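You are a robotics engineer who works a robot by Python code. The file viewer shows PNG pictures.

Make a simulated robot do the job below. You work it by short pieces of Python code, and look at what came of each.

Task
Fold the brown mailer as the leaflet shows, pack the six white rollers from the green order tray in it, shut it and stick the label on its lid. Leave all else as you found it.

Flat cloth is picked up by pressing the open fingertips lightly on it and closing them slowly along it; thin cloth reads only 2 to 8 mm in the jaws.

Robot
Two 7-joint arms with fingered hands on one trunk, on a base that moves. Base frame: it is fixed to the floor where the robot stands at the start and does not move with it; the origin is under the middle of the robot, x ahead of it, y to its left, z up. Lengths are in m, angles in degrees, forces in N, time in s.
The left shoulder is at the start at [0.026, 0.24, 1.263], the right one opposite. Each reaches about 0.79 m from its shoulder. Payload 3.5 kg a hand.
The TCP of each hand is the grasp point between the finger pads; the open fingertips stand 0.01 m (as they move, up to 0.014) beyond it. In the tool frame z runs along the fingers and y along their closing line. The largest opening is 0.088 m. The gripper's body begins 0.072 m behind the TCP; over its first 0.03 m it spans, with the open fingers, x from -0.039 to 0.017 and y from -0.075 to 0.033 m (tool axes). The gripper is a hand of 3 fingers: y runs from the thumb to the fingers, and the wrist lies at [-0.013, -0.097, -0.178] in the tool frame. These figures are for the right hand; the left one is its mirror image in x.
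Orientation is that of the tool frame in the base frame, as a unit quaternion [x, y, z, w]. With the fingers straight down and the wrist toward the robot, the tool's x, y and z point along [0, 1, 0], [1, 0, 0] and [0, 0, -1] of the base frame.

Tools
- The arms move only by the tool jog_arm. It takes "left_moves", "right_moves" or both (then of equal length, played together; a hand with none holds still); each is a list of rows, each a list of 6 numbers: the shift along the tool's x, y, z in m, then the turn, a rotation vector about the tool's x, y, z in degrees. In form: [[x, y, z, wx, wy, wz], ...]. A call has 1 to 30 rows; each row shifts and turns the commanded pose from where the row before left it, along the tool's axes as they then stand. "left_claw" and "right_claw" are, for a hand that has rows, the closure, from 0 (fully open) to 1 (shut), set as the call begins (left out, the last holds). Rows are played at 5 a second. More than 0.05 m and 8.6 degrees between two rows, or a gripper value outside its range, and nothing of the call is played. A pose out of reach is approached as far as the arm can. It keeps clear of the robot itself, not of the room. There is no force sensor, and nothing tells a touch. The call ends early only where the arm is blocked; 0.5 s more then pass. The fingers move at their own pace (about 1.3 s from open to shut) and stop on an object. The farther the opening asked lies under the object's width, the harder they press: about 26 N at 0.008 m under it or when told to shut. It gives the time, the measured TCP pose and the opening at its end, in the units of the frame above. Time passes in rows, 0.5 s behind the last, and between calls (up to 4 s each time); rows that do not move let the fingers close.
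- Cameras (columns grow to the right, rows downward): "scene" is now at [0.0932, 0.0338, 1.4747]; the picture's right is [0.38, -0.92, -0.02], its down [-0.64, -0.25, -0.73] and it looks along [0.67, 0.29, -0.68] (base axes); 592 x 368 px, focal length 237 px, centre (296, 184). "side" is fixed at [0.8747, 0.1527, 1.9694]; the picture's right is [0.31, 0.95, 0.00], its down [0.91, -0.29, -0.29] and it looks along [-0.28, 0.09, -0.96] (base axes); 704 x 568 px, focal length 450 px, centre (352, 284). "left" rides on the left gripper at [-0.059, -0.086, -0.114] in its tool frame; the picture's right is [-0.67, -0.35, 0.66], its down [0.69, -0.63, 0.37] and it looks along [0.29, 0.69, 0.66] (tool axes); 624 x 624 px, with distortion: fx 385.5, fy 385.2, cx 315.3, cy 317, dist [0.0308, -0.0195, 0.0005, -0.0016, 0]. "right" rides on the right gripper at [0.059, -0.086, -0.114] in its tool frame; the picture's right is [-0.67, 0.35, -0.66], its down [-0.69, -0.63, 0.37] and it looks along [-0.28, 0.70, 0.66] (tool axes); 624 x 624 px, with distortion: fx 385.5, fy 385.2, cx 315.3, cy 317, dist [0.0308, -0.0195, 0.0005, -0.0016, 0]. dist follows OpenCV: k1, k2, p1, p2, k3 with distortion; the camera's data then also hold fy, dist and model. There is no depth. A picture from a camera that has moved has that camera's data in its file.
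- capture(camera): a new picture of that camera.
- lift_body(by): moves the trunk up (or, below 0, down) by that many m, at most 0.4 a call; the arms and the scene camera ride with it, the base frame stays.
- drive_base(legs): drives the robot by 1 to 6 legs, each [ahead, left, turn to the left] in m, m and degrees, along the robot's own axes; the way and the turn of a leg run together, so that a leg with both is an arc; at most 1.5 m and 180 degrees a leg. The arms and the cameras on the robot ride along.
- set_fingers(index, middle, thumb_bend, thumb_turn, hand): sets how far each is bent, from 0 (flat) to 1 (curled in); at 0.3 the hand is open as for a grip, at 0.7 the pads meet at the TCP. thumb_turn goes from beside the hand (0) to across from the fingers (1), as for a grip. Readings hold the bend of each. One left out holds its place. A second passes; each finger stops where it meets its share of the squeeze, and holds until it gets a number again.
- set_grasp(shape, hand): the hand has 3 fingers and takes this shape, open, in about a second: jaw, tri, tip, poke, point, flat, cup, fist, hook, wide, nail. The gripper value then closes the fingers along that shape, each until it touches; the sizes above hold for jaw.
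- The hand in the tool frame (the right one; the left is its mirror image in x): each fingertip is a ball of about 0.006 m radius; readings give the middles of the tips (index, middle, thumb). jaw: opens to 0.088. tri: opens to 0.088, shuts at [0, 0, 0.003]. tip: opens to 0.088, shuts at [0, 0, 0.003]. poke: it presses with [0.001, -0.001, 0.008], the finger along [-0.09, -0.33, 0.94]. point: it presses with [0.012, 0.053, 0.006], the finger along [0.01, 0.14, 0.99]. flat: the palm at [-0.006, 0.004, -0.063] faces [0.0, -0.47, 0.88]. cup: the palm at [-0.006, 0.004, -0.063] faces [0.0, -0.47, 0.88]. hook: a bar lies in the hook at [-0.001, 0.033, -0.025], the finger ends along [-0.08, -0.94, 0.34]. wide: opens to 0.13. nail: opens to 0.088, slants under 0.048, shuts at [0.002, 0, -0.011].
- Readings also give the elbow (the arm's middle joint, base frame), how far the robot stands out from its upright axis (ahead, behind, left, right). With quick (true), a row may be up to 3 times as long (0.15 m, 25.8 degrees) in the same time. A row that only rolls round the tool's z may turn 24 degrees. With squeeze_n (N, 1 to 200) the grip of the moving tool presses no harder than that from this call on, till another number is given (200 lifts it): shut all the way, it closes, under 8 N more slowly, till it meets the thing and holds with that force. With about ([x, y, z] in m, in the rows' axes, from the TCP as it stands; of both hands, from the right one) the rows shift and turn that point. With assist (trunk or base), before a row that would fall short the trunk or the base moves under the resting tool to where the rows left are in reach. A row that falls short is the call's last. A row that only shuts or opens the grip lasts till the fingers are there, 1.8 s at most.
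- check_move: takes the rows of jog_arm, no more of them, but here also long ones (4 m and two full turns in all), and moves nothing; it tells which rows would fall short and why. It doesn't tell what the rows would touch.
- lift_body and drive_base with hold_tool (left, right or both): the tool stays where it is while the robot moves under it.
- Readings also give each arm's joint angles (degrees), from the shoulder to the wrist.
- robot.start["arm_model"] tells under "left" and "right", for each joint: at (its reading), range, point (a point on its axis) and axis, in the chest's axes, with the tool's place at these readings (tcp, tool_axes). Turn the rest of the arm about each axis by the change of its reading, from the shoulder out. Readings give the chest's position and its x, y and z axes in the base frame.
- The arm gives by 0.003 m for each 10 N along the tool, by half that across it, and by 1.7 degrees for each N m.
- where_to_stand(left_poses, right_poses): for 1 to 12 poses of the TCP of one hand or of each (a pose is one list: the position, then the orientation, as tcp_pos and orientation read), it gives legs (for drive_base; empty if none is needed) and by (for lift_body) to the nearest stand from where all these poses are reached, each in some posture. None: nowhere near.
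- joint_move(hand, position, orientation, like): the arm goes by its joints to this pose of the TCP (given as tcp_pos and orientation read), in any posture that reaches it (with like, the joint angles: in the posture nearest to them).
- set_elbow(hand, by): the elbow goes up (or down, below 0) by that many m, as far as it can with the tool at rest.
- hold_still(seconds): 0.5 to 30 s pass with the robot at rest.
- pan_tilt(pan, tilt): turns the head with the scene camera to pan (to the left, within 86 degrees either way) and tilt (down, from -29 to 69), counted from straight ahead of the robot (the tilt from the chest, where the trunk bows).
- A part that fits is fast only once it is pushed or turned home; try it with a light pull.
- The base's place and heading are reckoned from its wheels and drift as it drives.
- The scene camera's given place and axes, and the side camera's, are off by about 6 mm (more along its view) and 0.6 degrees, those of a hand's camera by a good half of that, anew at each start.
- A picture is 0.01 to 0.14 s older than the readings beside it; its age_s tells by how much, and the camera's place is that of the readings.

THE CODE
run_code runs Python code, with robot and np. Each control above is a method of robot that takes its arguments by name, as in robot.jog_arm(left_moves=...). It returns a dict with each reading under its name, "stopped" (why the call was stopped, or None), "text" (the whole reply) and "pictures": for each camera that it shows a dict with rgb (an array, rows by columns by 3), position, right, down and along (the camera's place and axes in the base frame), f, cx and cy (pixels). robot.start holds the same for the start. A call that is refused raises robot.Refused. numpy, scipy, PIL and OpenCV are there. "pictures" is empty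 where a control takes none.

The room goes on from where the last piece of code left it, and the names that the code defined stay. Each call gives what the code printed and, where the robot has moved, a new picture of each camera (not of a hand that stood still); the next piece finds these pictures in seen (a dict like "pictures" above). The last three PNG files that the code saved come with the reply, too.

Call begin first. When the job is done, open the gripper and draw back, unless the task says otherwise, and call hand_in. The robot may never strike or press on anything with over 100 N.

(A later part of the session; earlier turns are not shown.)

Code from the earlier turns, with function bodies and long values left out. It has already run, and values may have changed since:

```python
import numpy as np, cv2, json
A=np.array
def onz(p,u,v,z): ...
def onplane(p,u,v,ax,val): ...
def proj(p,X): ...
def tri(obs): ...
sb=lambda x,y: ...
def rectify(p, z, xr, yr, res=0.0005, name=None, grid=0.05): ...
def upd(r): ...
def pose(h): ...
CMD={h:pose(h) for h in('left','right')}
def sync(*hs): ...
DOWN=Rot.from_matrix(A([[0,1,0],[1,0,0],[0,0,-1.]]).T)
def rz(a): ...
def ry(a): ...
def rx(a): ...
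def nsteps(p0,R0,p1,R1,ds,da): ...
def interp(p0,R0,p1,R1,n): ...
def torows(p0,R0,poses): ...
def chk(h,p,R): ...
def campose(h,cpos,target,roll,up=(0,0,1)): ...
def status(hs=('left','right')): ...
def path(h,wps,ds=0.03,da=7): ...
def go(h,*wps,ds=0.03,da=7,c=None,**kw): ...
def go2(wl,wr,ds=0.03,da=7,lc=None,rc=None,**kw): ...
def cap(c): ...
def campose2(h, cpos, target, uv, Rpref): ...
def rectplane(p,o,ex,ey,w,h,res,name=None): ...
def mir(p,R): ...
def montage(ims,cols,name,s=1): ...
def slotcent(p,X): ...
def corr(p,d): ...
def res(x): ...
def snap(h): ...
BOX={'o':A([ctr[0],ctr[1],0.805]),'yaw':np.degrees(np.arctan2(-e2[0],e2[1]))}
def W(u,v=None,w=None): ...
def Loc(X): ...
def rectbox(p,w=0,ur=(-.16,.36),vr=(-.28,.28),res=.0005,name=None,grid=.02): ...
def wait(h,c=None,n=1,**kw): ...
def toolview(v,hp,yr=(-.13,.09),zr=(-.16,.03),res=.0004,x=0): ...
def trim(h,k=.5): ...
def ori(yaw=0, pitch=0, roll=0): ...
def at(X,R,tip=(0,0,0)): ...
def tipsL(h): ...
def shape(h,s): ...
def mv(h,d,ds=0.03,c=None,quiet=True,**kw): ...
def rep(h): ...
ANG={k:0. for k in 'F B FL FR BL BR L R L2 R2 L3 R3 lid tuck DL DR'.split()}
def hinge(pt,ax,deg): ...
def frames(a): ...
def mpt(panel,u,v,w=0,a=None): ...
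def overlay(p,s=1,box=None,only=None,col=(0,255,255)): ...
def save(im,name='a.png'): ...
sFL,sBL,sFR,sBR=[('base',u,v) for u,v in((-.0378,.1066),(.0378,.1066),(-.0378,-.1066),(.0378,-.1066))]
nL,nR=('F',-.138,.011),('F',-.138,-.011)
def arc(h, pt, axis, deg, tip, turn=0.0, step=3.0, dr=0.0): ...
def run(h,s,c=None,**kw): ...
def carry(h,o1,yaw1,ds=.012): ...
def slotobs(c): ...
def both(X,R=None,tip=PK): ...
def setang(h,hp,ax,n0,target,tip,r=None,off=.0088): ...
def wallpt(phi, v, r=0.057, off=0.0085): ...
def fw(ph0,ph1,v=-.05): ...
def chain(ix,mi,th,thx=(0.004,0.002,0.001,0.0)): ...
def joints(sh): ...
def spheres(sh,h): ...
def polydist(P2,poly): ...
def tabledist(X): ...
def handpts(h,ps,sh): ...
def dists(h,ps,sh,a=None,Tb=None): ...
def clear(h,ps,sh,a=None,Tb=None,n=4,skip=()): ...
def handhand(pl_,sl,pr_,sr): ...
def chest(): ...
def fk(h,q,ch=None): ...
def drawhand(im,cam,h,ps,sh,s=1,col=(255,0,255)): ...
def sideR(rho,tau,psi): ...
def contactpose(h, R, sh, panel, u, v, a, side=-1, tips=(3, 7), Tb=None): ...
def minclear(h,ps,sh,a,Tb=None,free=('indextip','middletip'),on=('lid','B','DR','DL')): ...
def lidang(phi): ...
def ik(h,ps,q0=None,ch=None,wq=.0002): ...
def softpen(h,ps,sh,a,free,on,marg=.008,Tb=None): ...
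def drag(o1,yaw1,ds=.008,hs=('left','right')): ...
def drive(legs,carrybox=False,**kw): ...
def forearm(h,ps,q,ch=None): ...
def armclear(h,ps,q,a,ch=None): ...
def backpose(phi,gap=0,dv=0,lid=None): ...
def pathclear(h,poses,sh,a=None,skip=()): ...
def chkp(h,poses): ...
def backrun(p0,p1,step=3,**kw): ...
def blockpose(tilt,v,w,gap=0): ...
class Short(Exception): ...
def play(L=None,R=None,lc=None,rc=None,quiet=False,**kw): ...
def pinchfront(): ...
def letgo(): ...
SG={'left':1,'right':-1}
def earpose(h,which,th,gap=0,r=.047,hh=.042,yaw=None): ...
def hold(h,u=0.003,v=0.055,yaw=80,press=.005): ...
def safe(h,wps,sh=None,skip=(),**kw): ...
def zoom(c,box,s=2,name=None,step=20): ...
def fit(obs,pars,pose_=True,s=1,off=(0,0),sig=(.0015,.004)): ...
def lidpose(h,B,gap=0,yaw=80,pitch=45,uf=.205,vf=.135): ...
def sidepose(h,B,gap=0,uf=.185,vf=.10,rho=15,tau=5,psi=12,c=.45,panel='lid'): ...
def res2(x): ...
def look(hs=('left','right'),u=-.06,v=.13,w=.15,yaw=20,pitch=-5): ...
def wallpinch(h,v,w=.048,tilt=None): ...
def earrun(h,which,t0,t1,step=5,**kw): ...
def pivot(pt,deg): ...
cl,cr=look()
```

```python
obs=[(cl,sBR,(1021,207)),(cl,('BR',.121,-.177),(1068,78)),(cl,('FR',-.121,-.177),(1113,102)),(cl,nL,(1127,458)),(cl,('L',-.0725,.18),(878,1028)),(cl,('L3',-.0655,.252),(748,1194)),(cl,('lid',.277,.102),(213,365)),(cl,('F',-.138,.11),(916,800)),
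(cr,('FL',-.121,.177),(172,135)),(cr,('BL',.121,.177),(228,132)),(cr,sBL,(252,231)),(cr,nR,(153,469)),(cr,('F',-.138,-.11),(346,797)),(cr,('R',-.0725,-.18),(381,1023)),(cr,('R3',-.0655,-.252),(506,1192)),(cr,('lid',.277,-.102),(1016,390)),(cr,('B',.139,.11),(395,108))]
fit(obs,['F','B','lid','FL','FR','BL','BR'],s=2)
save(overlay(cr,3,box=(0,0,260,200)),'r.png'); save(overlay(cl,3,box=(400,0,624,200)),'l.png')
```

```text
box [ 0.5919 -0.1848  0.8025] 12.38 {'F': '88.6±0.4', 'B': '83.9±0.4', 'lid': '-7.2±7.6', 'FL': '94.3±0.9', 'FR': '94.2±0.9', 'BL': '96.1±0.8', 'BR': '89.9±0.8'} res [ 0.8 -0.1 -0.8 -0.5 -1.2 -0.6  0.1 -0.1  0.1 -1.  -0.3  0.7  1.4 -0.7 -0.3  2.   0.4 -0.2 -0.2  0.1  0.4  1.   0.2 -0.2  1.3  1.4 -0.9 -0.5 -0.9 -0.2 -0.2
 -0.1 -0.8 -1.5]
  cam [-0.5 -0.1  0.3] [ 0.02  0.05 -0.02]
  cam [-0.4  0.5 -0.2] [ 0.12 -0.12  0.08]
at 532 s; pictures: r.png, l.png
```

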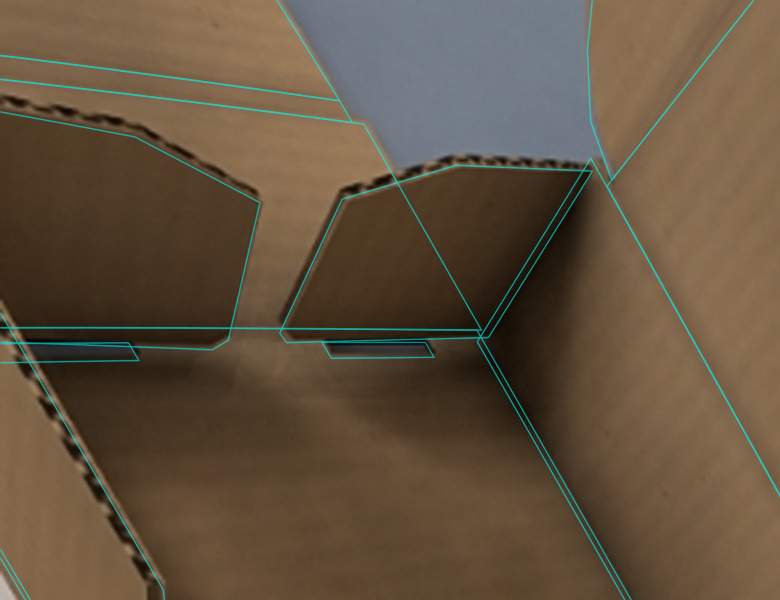

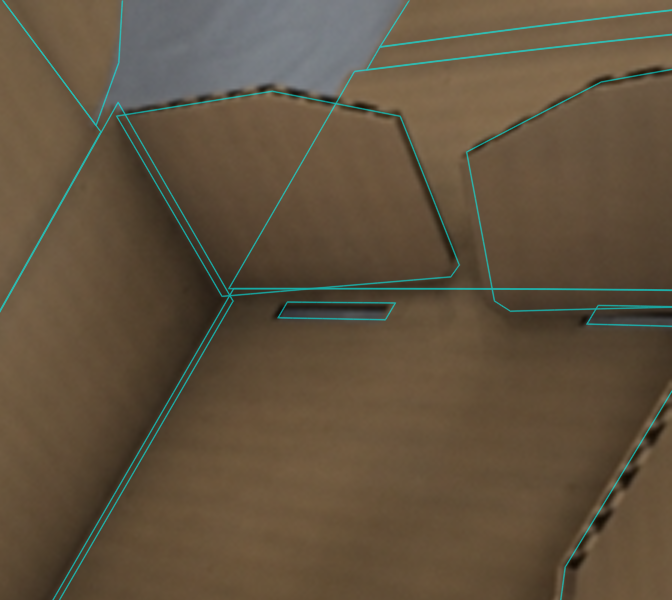

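```python
ANG['lid']=-2
safe('right',[(A([.47,-.47,1.00]),rz(25)*DOWN)],quiet=True); trim('right')
pl_=wallpinch('left',0.0,w=.044)
hi=(pl_[0]+A([0,0,.07]),pl_[1])
safe('left',[hi],.55,c=.55,quiet=True); trim('left')
safe('left',[pl_],.55,ds=.015,quiet=True)
wait('left',c=1,n=3,squeeze_n=26); rep('left')
o0=BOX['o'].copy(); y0=BOX['yaw']
def dragchk(h,o1,y1):
    o0=BOX['o'].copy(); y0=BOX['yaw']; o1=A([o1[0],o1[1],o0[2]])
    print(chkp(h,[carry(h,o0+(o1-o0)*t,y0+(y1-y0)*t)[0] for t in np.linspace(.1,1,10)]))
dragchk('left',[.66,-.14],0); drag([.66,-.14],0,hs=('left',))
dragchk('left',[.672,-.12],-42); drag([.672,-.12],-42,hs=('left',))
cl=snap('left'); save(overlay(cl,2),'l.png')
```

```text
clear indextip-F:45 at 4/5
clear indextip-F:19 at 2/3
l cmd [-72.2  -0.   42.8] err [-2.1  1.4  1. ] tips [[-70.1, -4.5, 40.7], [-70.1, 9.3, 40.7], [-80.1, 1.3, 41.2]] bend [0.71, 0.71, 0.7, 1.0]
every row is in reach
left p [ 0.5884 -0.1391  0.8453] err mm [0.6 0.9 0. ] rot [ 0.  -0.  -0.3] w 0.0 J [63.6, 37.1, -73.6, 103.6, 54.1, -92.8, 112.5]
every row is in reach
left p [ 0.6176 -0.0703  0.8446] err mm [-0.8  1.4 -0.7] rot [ 0.2 -0.   0.3] w 0.0 J [69.7, 55.0, -82.4, 96.7, 68.5, -38.9, 39.3]
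at 549 s; pictures: scene, right, left, side, l.png
```

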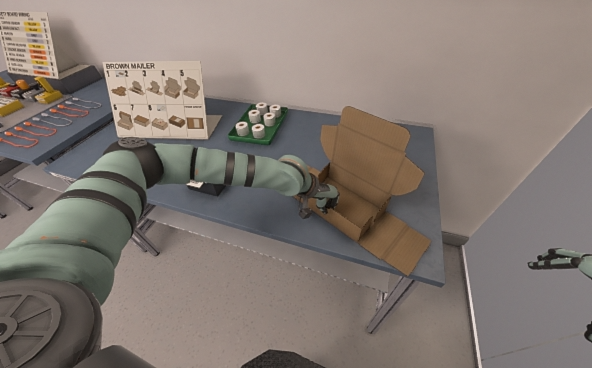

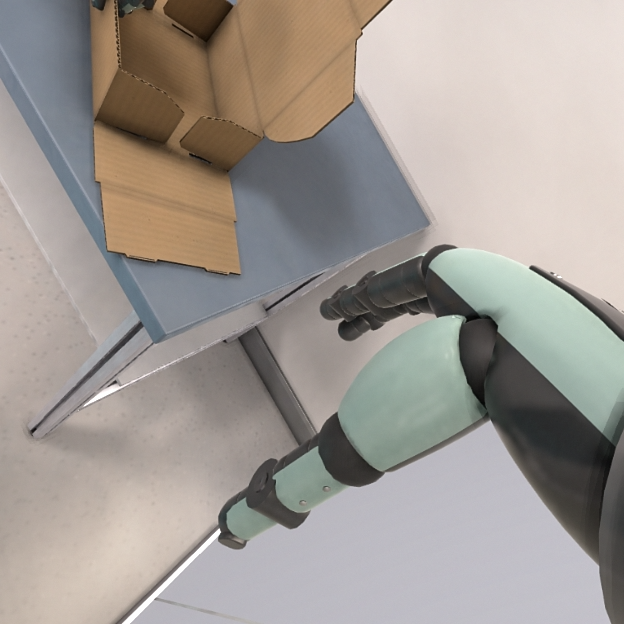

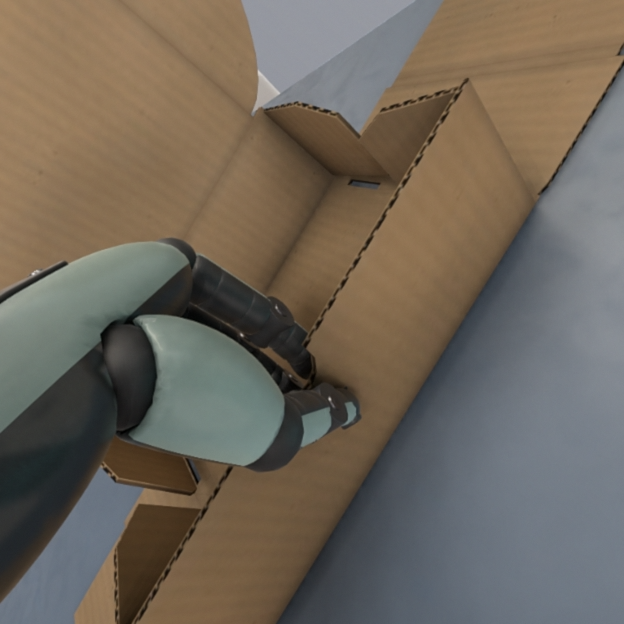

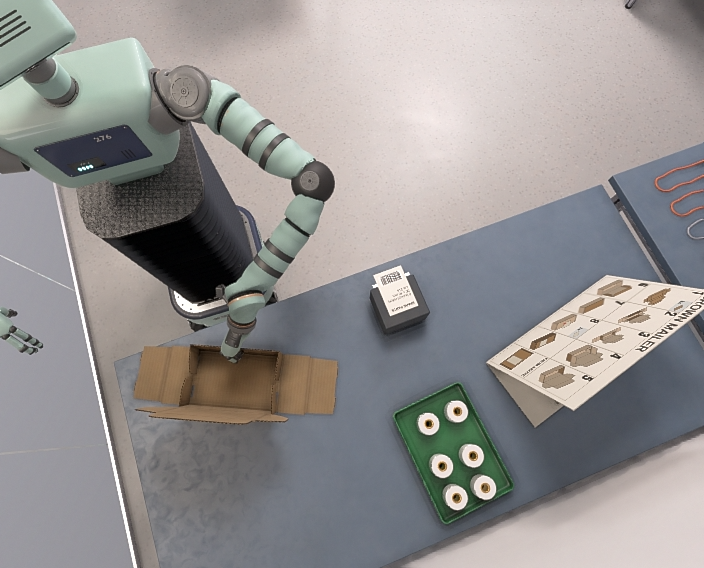

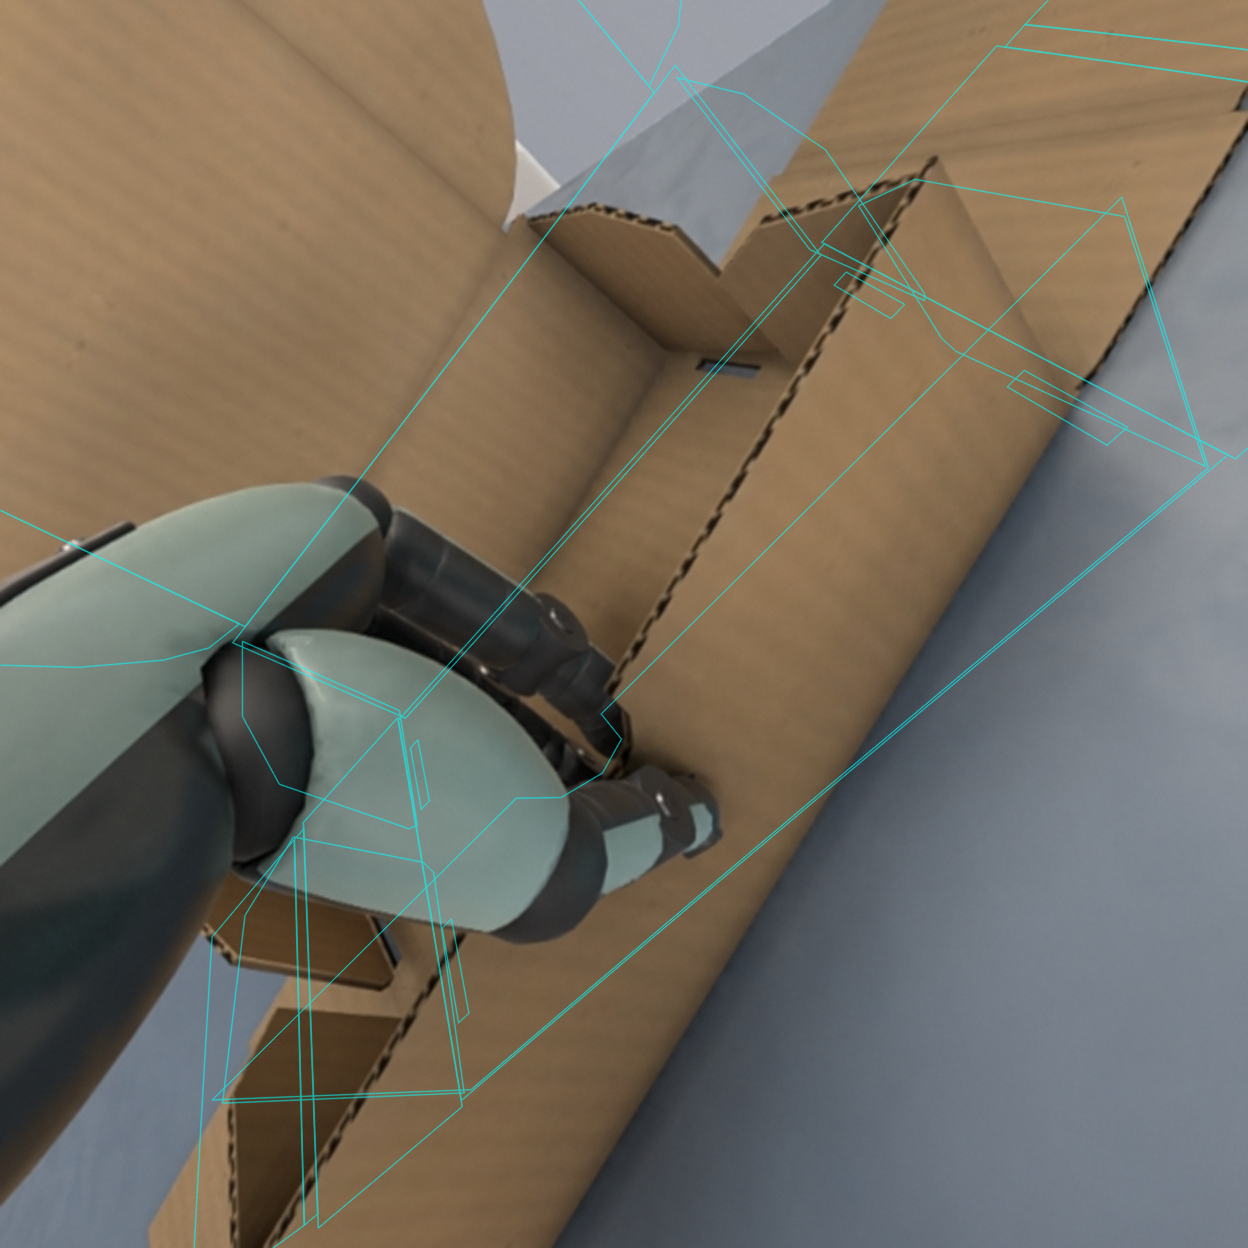

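```python
p,R=CMD['left']
safe('left',[(p,rz(-22)*R)],da=3,quiet=True)
cl=snap('left'); save(overlay(cl,2),'l.png')
```

```text
at 551 s; pictures: scene, left, side, l.png
```

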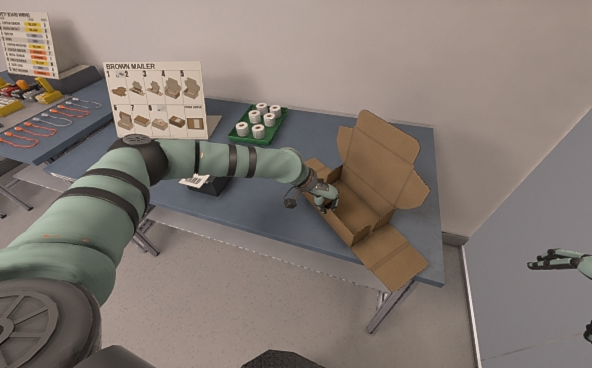

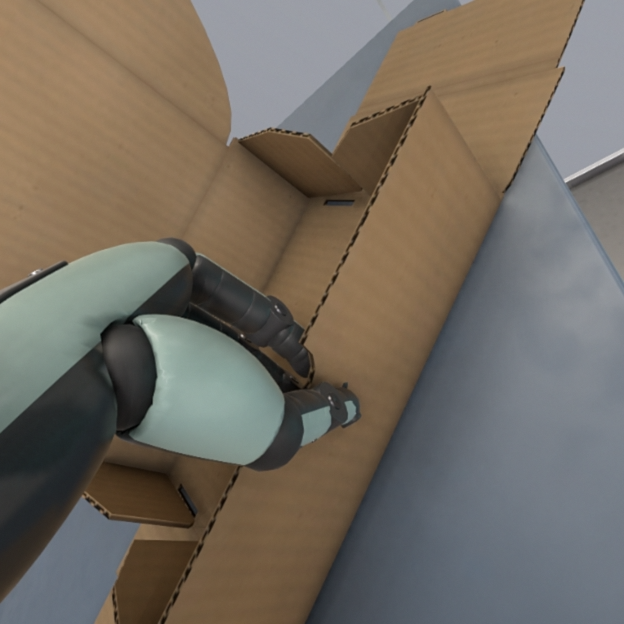

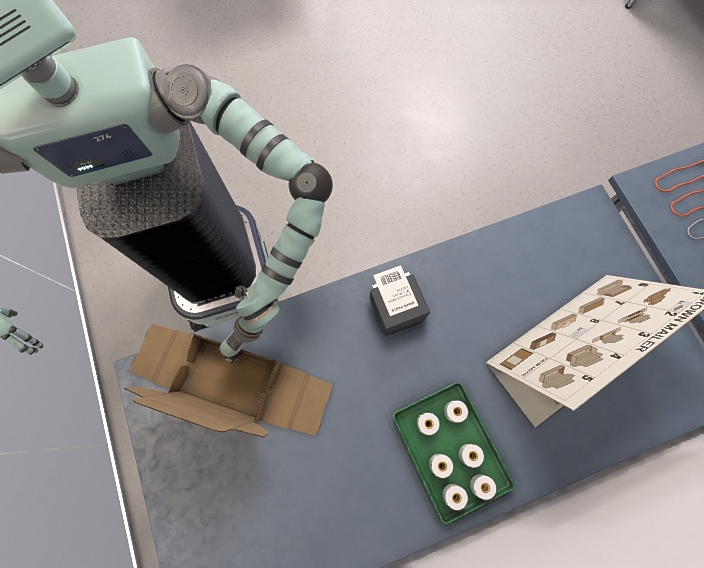

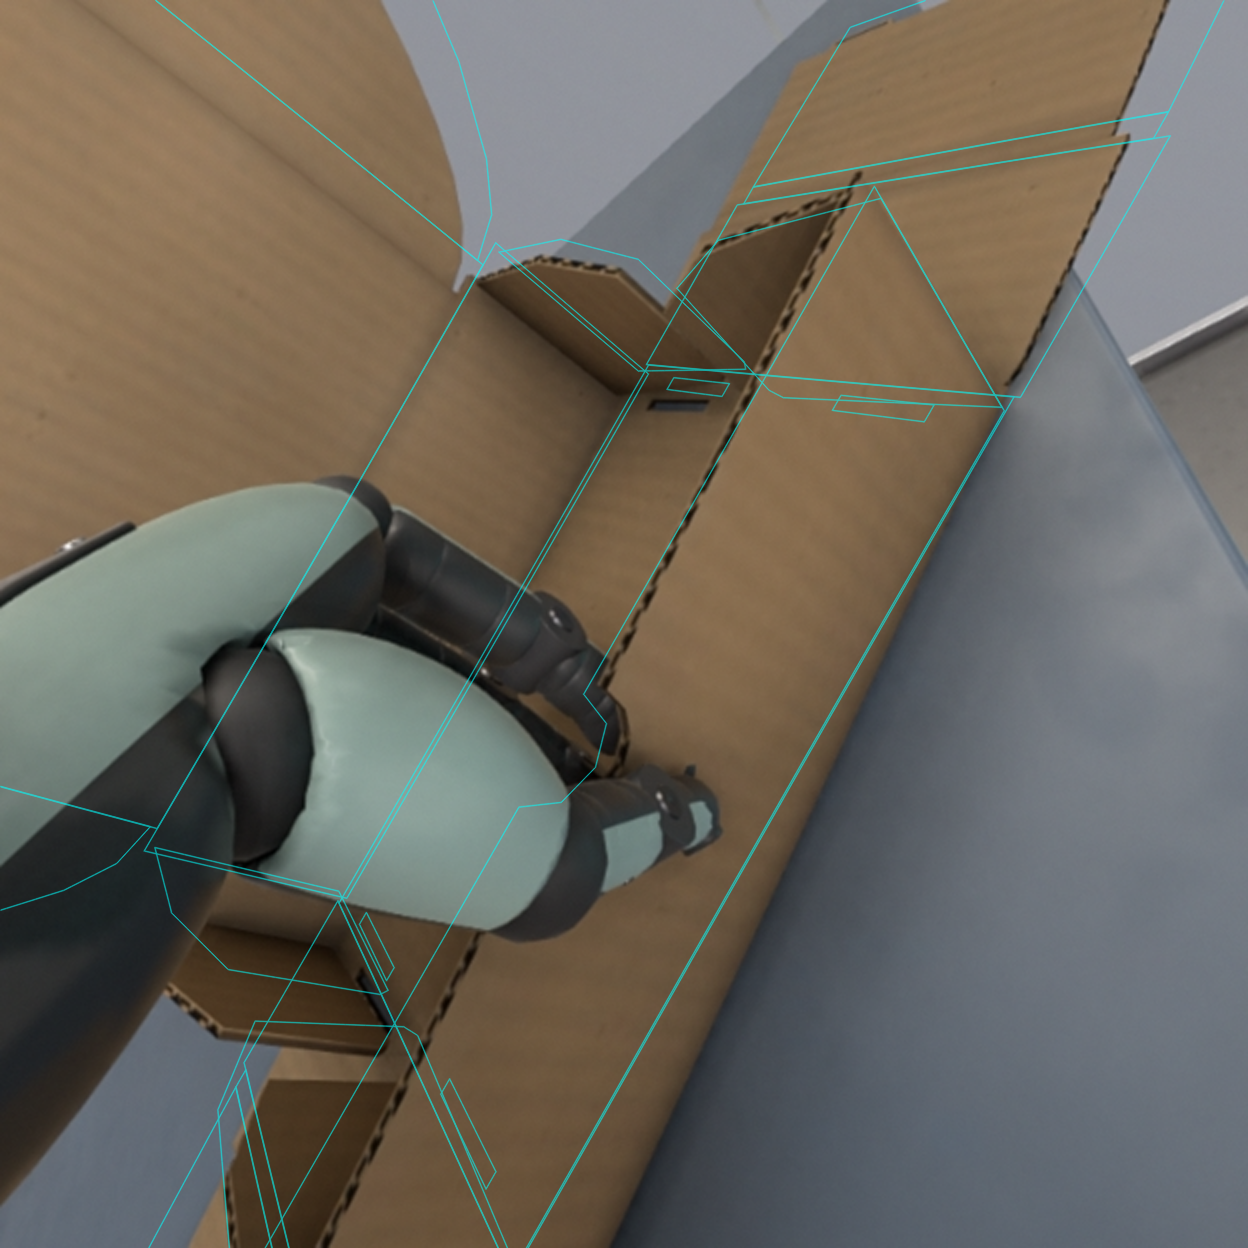

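```python
p,R=CMD['left']
safe('left',[(p,rz(-6)*R)],da=3,quiet=True)
safe('left',[(p,rz(8)*R)],da=4,quiet=True)
wait('left',c=.5,n=3); mv('left',[0,0,.08]); trim('left')
BOX['o']=W([.002,0,0])
cl,cr=look(yaw=15)
save(overlay(cl,2),'l.png'); save(overlay(cr,2),'r.png')
```

```text
at 561 s; pictures: scene, right, left, side, l.png, r.png
```

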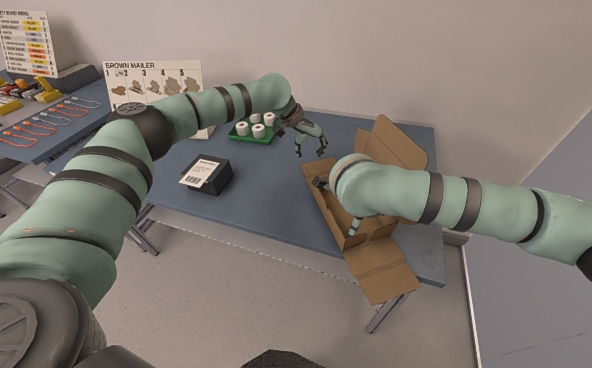

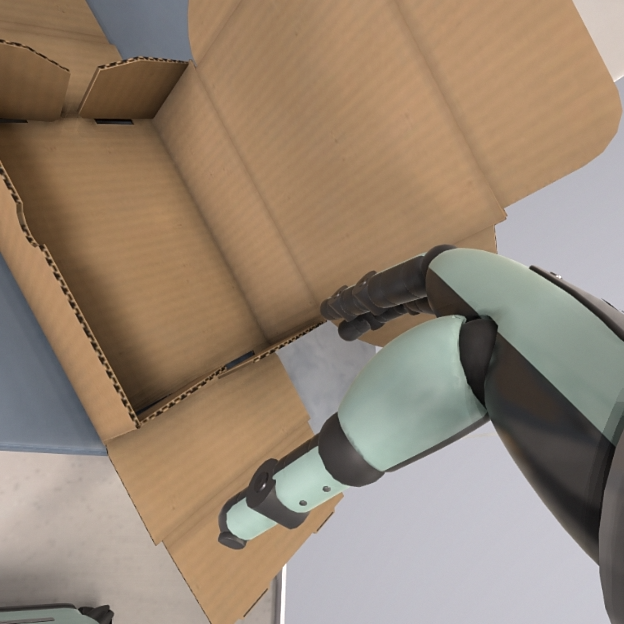

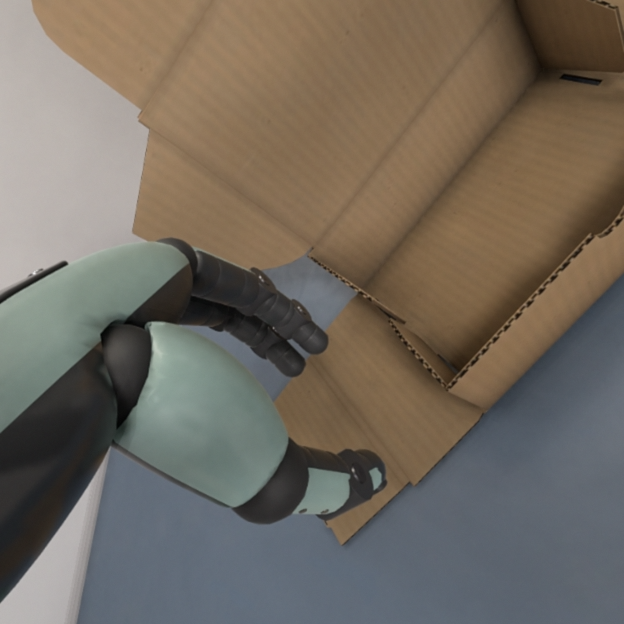

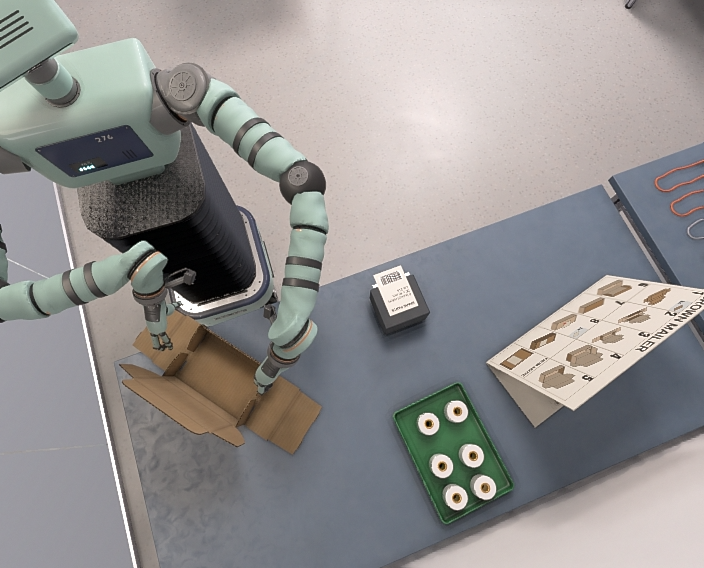

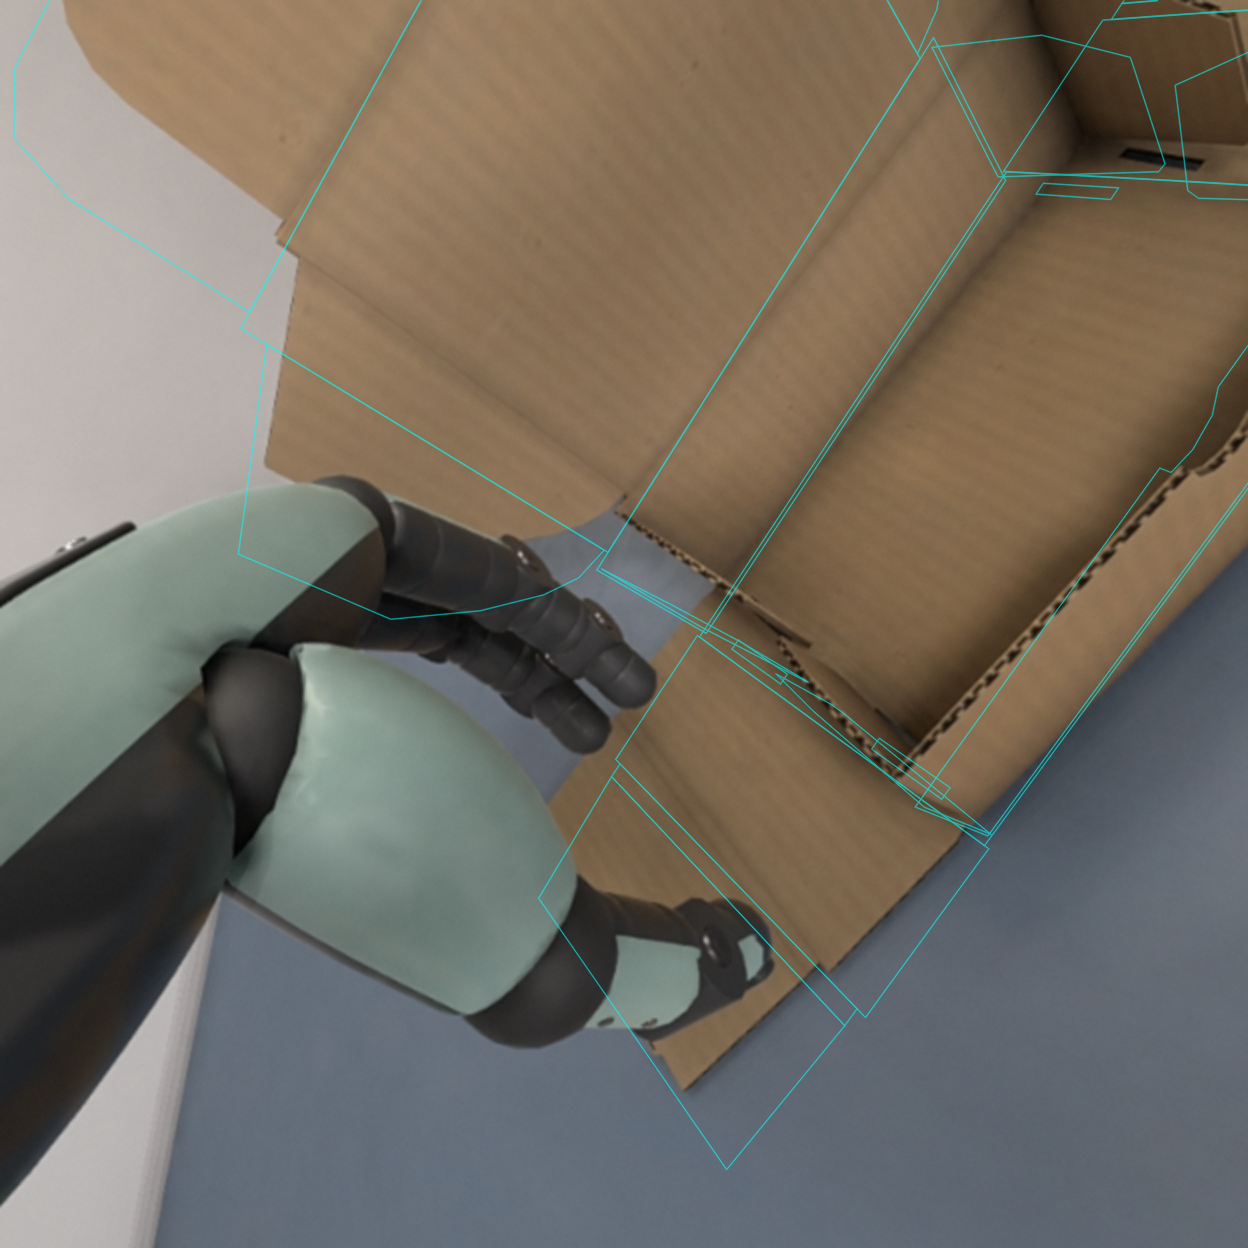

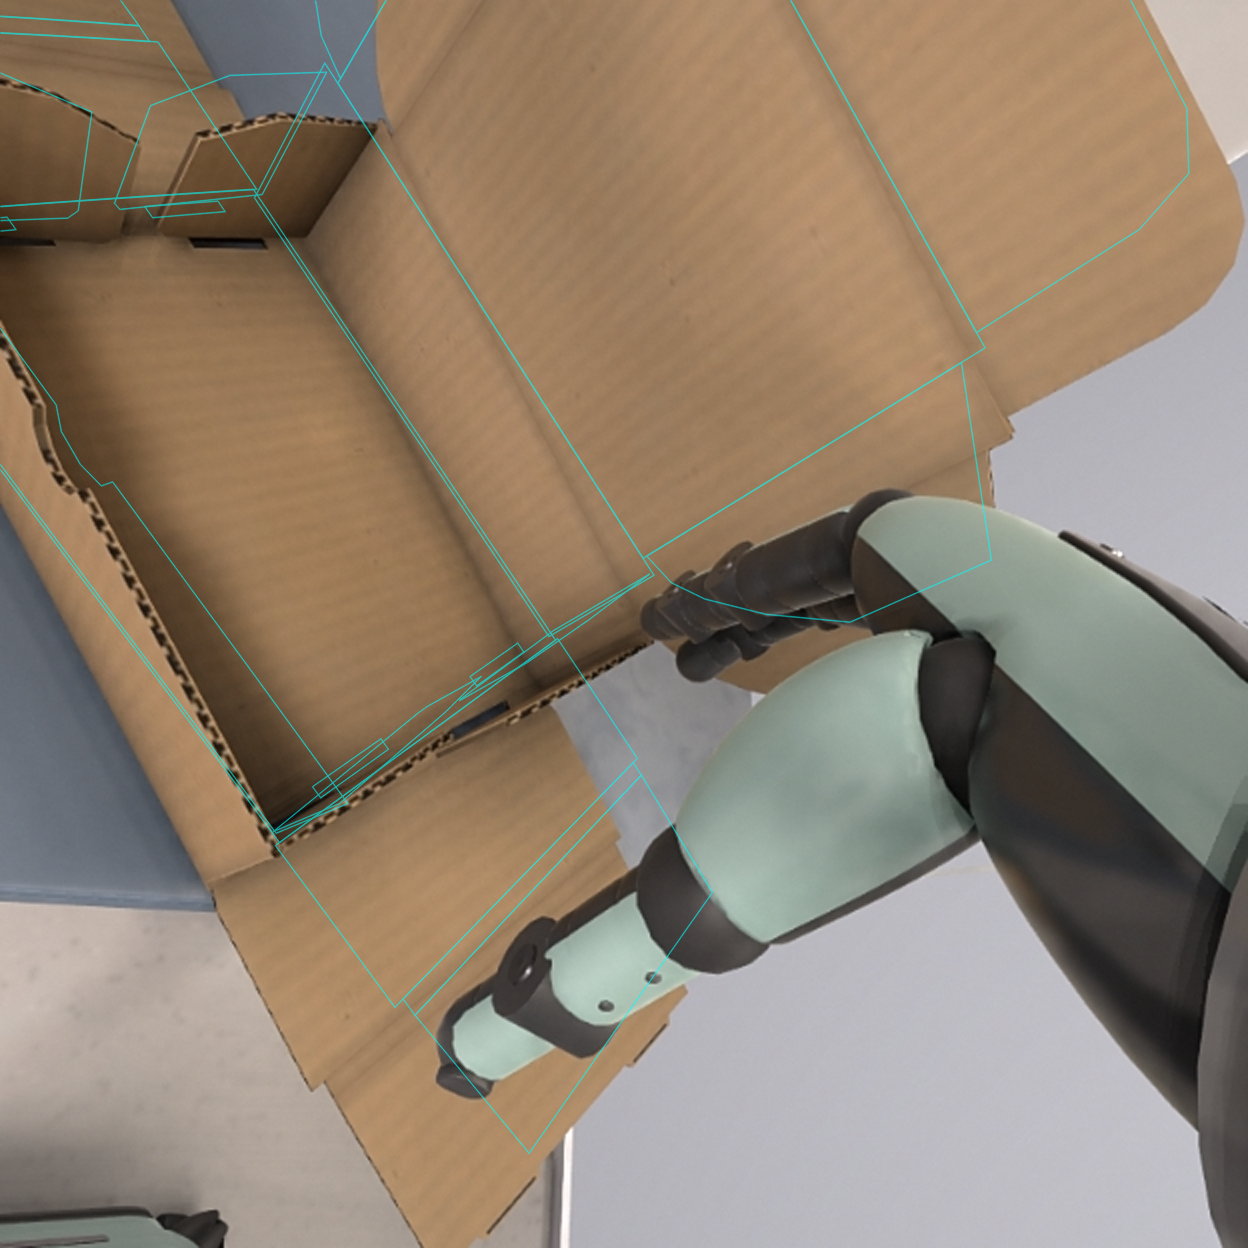

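```python
pivot([-.072,0,0],-8)
obs=[(cl,sBR,(1162,159)),(cl,('BR',.121,-.177),(1233,14)),(cl,nL,(1186,468)),(cl,('F',-.138,.11),(895,770)),(cl,('L',-.0725,.18),(828,972)),(cl,('L3',-.0655,.252),(686,1090)),(cl,('lid',.277,.102),(277,240)),(cl,('DL',.25,.16),(265,466)),(cl,('B',.139,.11),(618,512)),(cl,('FL',-.121,.177),(782,645)),
(cr,sBL,(228,243)),(cr,('BL',.121,.177),(198,137)),(cr,('FL',-.121,.177),(137,146)),(cr,nR,(92,491)),(cr,('F',-.138,-.11),(277,848)),(cr,('R',-.0725,-.18),(312,1090)),(cr,('lid',.277,-.102),(1013,435)),(cr,('B',.139,.11),(383,122)),(cr,('R3',.0655,-.252),(687,990))]
fit(obs,['F','B','lid','FL','BL','BR'],s=2)
save(overlay(cr,2),'r.png')
```

```text
box [ 0.6598 -0.1232  0.8025] -49.82 {'F': '90.7±0.4', 'B': '82.5±0.4', 'lid': '-2.0±1.4', 'FL': '92.6±0.6', 'BL': '95.5±0.7', 'BR': '89.9±0.7'} res [ 0.9 -0.9 -0.4 -0.4 -1.3 -0.5 -1.4  3.4  2.  -0.3 -0.2  1.   1.2 -0.1  0.9 -0.9 -0.2  0.5 -1.3 -2.2  0.7  1.2  0.6 -0.4  0.9 -1.2 -1.3  0.3  2.4  1.6 -0.3
 -1.3 -1.2  0.  -1.7 -1.5 -0.5  1.6]
  cam [-1.2  0.3  0.4] [-0.    0.23  0.04]
  cam [-0.1  1.2 -0.3] [ 0.11 -0.19 -0.04]
at 561 s; pictures: r.png
```

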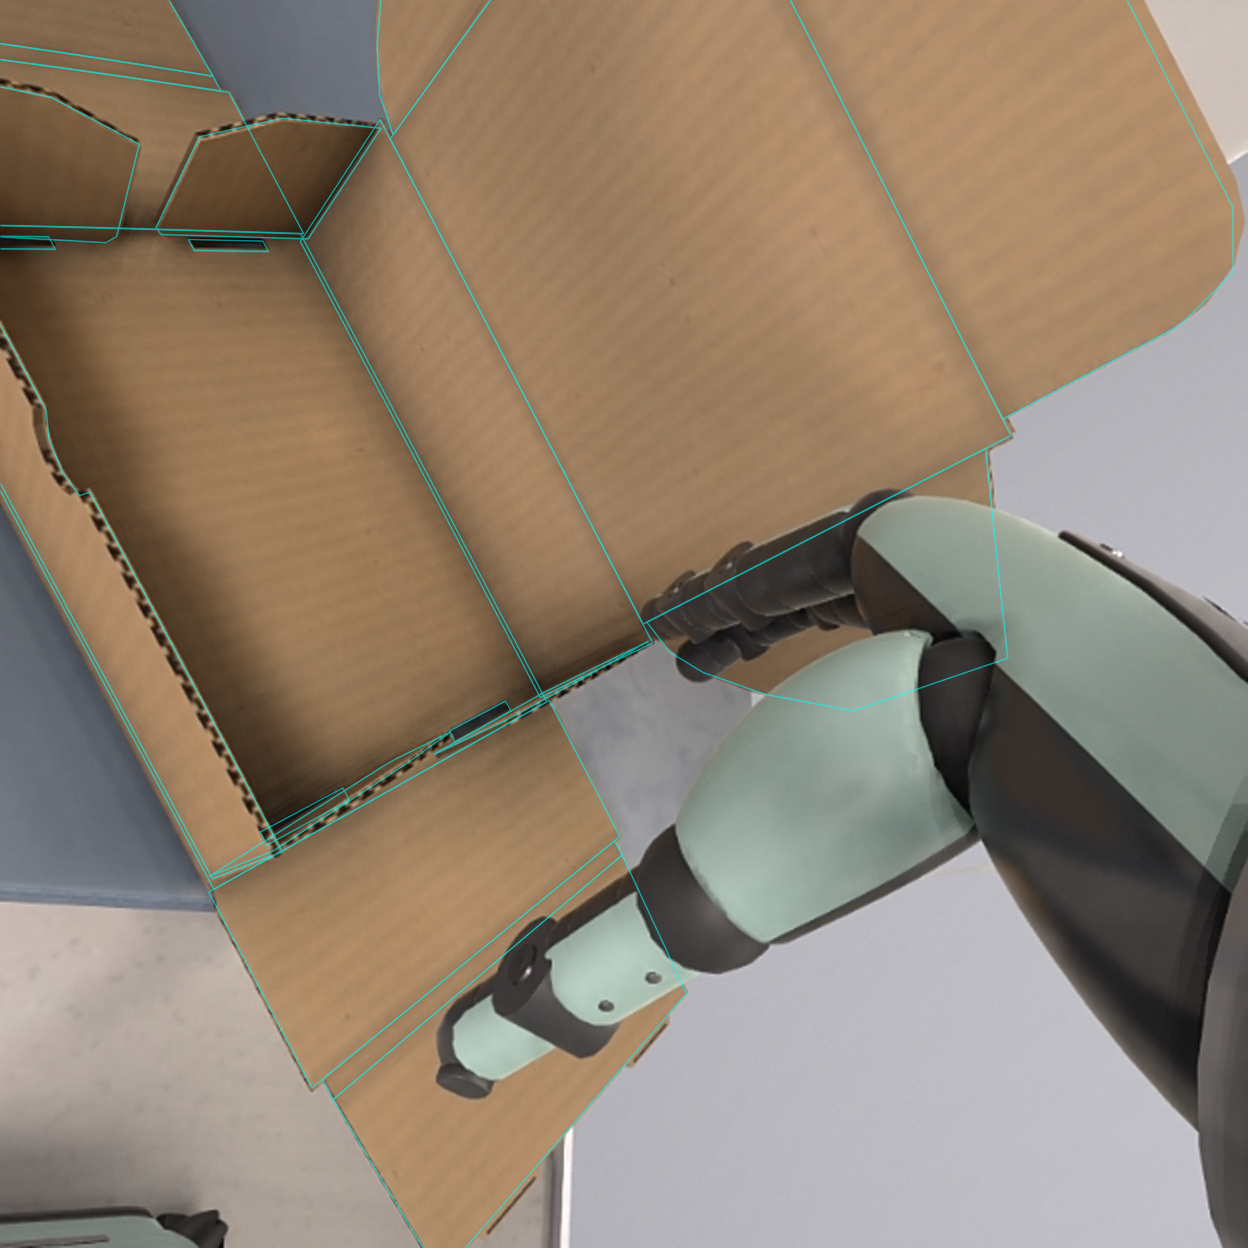

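```python
def holdin(h,u=0.0,v=.03,yaw=0,press=.0038,pitch=.5):
    R=ori(yaw,pitch)
    safe(h,[at([u-.012,v,.12],R)],0.,c=0,quiet=True)
    safe(h,[at([u,v,.06],R),at([u,v,.018],R)],0.,quiet=True); trim(h)
    go(h,at([u,v,press],R),ds=.005,quiet=True); rep(h)
holdin('left',v=.03)
def earout(h,which,th,c=.55,r=.045,hh=.042):
    s=SG[h]; k=which+('L' if s>0 else 'R'); a=dict(ANG); a[k]=th; q=1 if which=='B' else -1
    return contactpose(h,ori(-s*90,0),c,k,q*(.071+hh),s*(.110+r),a,side=1),a
ANG['FR']=94
pa,a=earout('right','F',108); pb,b=earout('right','F',80)
print(clear('right',pa,.55,n=5),'|',handhand(pose('left'),0.,pa,.55),'|',clear('right',pb,.55,b,n=4))
s=path('right',[(pa[0]+A([0,0,.08]),pa[1]),pa]); print(pathclear('right',s,.55),chkp('right',s))
for B in(78,85,92):
    ps,a=sidepose('right',B); print(B,(Loc(ps[0])*1000).round(0),clear('right',ps,.45,a,n=5),chkp('right',[ps]))
```

```text
clear middle-lid:42 at 4/5
clear middletip-base:9 at 4/5
l cmd [ 0.  30.   3.8] err [0.9 1.  4.1] tips [[50.6, 26.3, 7.5], [51.4, 41.6, 6.0], [-50.3, 32.0, 5.9]] bend [0.3, 0.3, 0.3, 0.97]
middletip-FR:12 indextip-FR:13 index-FR:19 middle-FR:20 index-F:23 | cam/index:54 | indextip-FR:-0 middletip-FR:3 index-FR:6 middle-FR:11
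middletip-FR:12 at 12/13 every row is in reach
78 [  76. -108.  119.] indextip-lid:0 middletip-lid:1 middletip-DR:1 indextip-DR:1 palm-DR:7 every row is in reach
85 [  63. -108.  122.] middletip-lid:0 middletip-DR:0 indextip-lid:1 indextip-DR:2 palm-DR:8 every row is in reach
92 [  50. -108.  123.] middletip-lid:-0 middletip-DR:0 indextip-lid:2 indextip-DR:3 middle-DR:9 every row is in reach
at 566 s; pictures: scene, left, side
```

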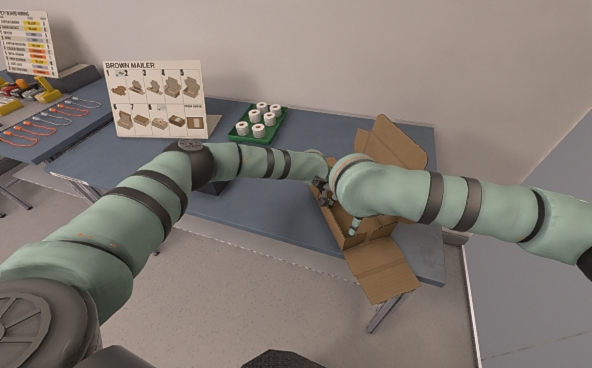

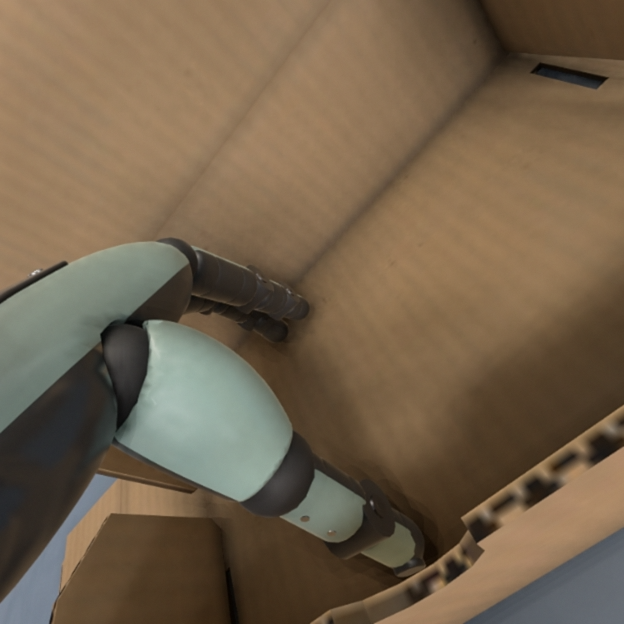

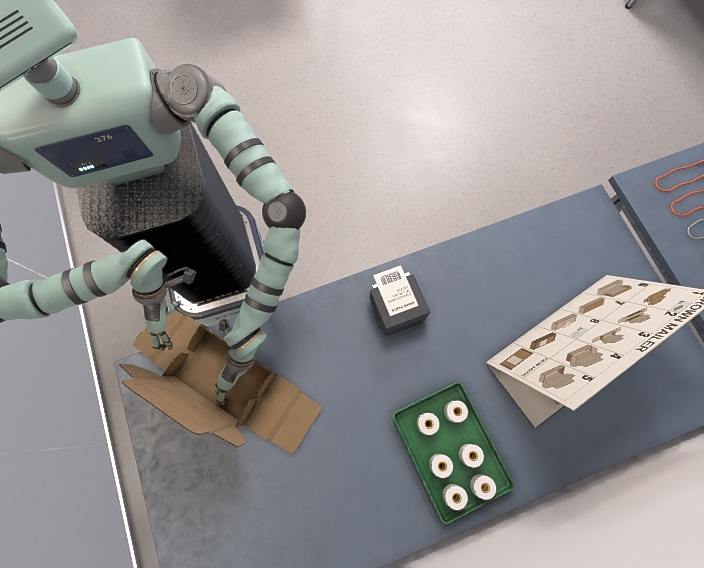

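```python
safe('right',[(pa[0]+A([0,0,.08]),pa[1])],.55,c=.55,quiet=True); trim('right')
go('right',pa,ds=.02,quiet=True); go('right',pb,ds=.005,quiet=True); wait('right'); go('right',pa,ds=.01,quiet=True)
cr=snap('right'); ANG['FR']=90; save(overlay(cr,2),'r.png')
ps,a=sidepose('right',ANG['B'],gap=.012)
for d in(.05,.07,.09):
    s=interp(ps[0]+rz(BOX['yaw']).apply([0,-d,0]),ps[1],ps[0],ps[1],8); print(d,pathclear('right',s,.45),clear('right',s[0],.45))
print(handhand(pose('left'),0.,sidepose('right',92)[0],.45))
```

```text
clear indextip-FR:55 at 9/10
0.05 middletip-DR:12 at 0/8 middletip-DR:12 indextip-DR:12 index-DR:20 middle-DR:22
0.07 middletip-DR:12 at 3/8 indextip-DR:13 middletip-DR:16 index-DR:22 middle-DR:28
0.09 middletip-DR:12 at 4/8 indextip-DR:20 middletip-DR:27 index-DR:31 middle-DR:39
cam/thumbtip:115
at 573 s; pictures: scene, right, left, side, r.png
```

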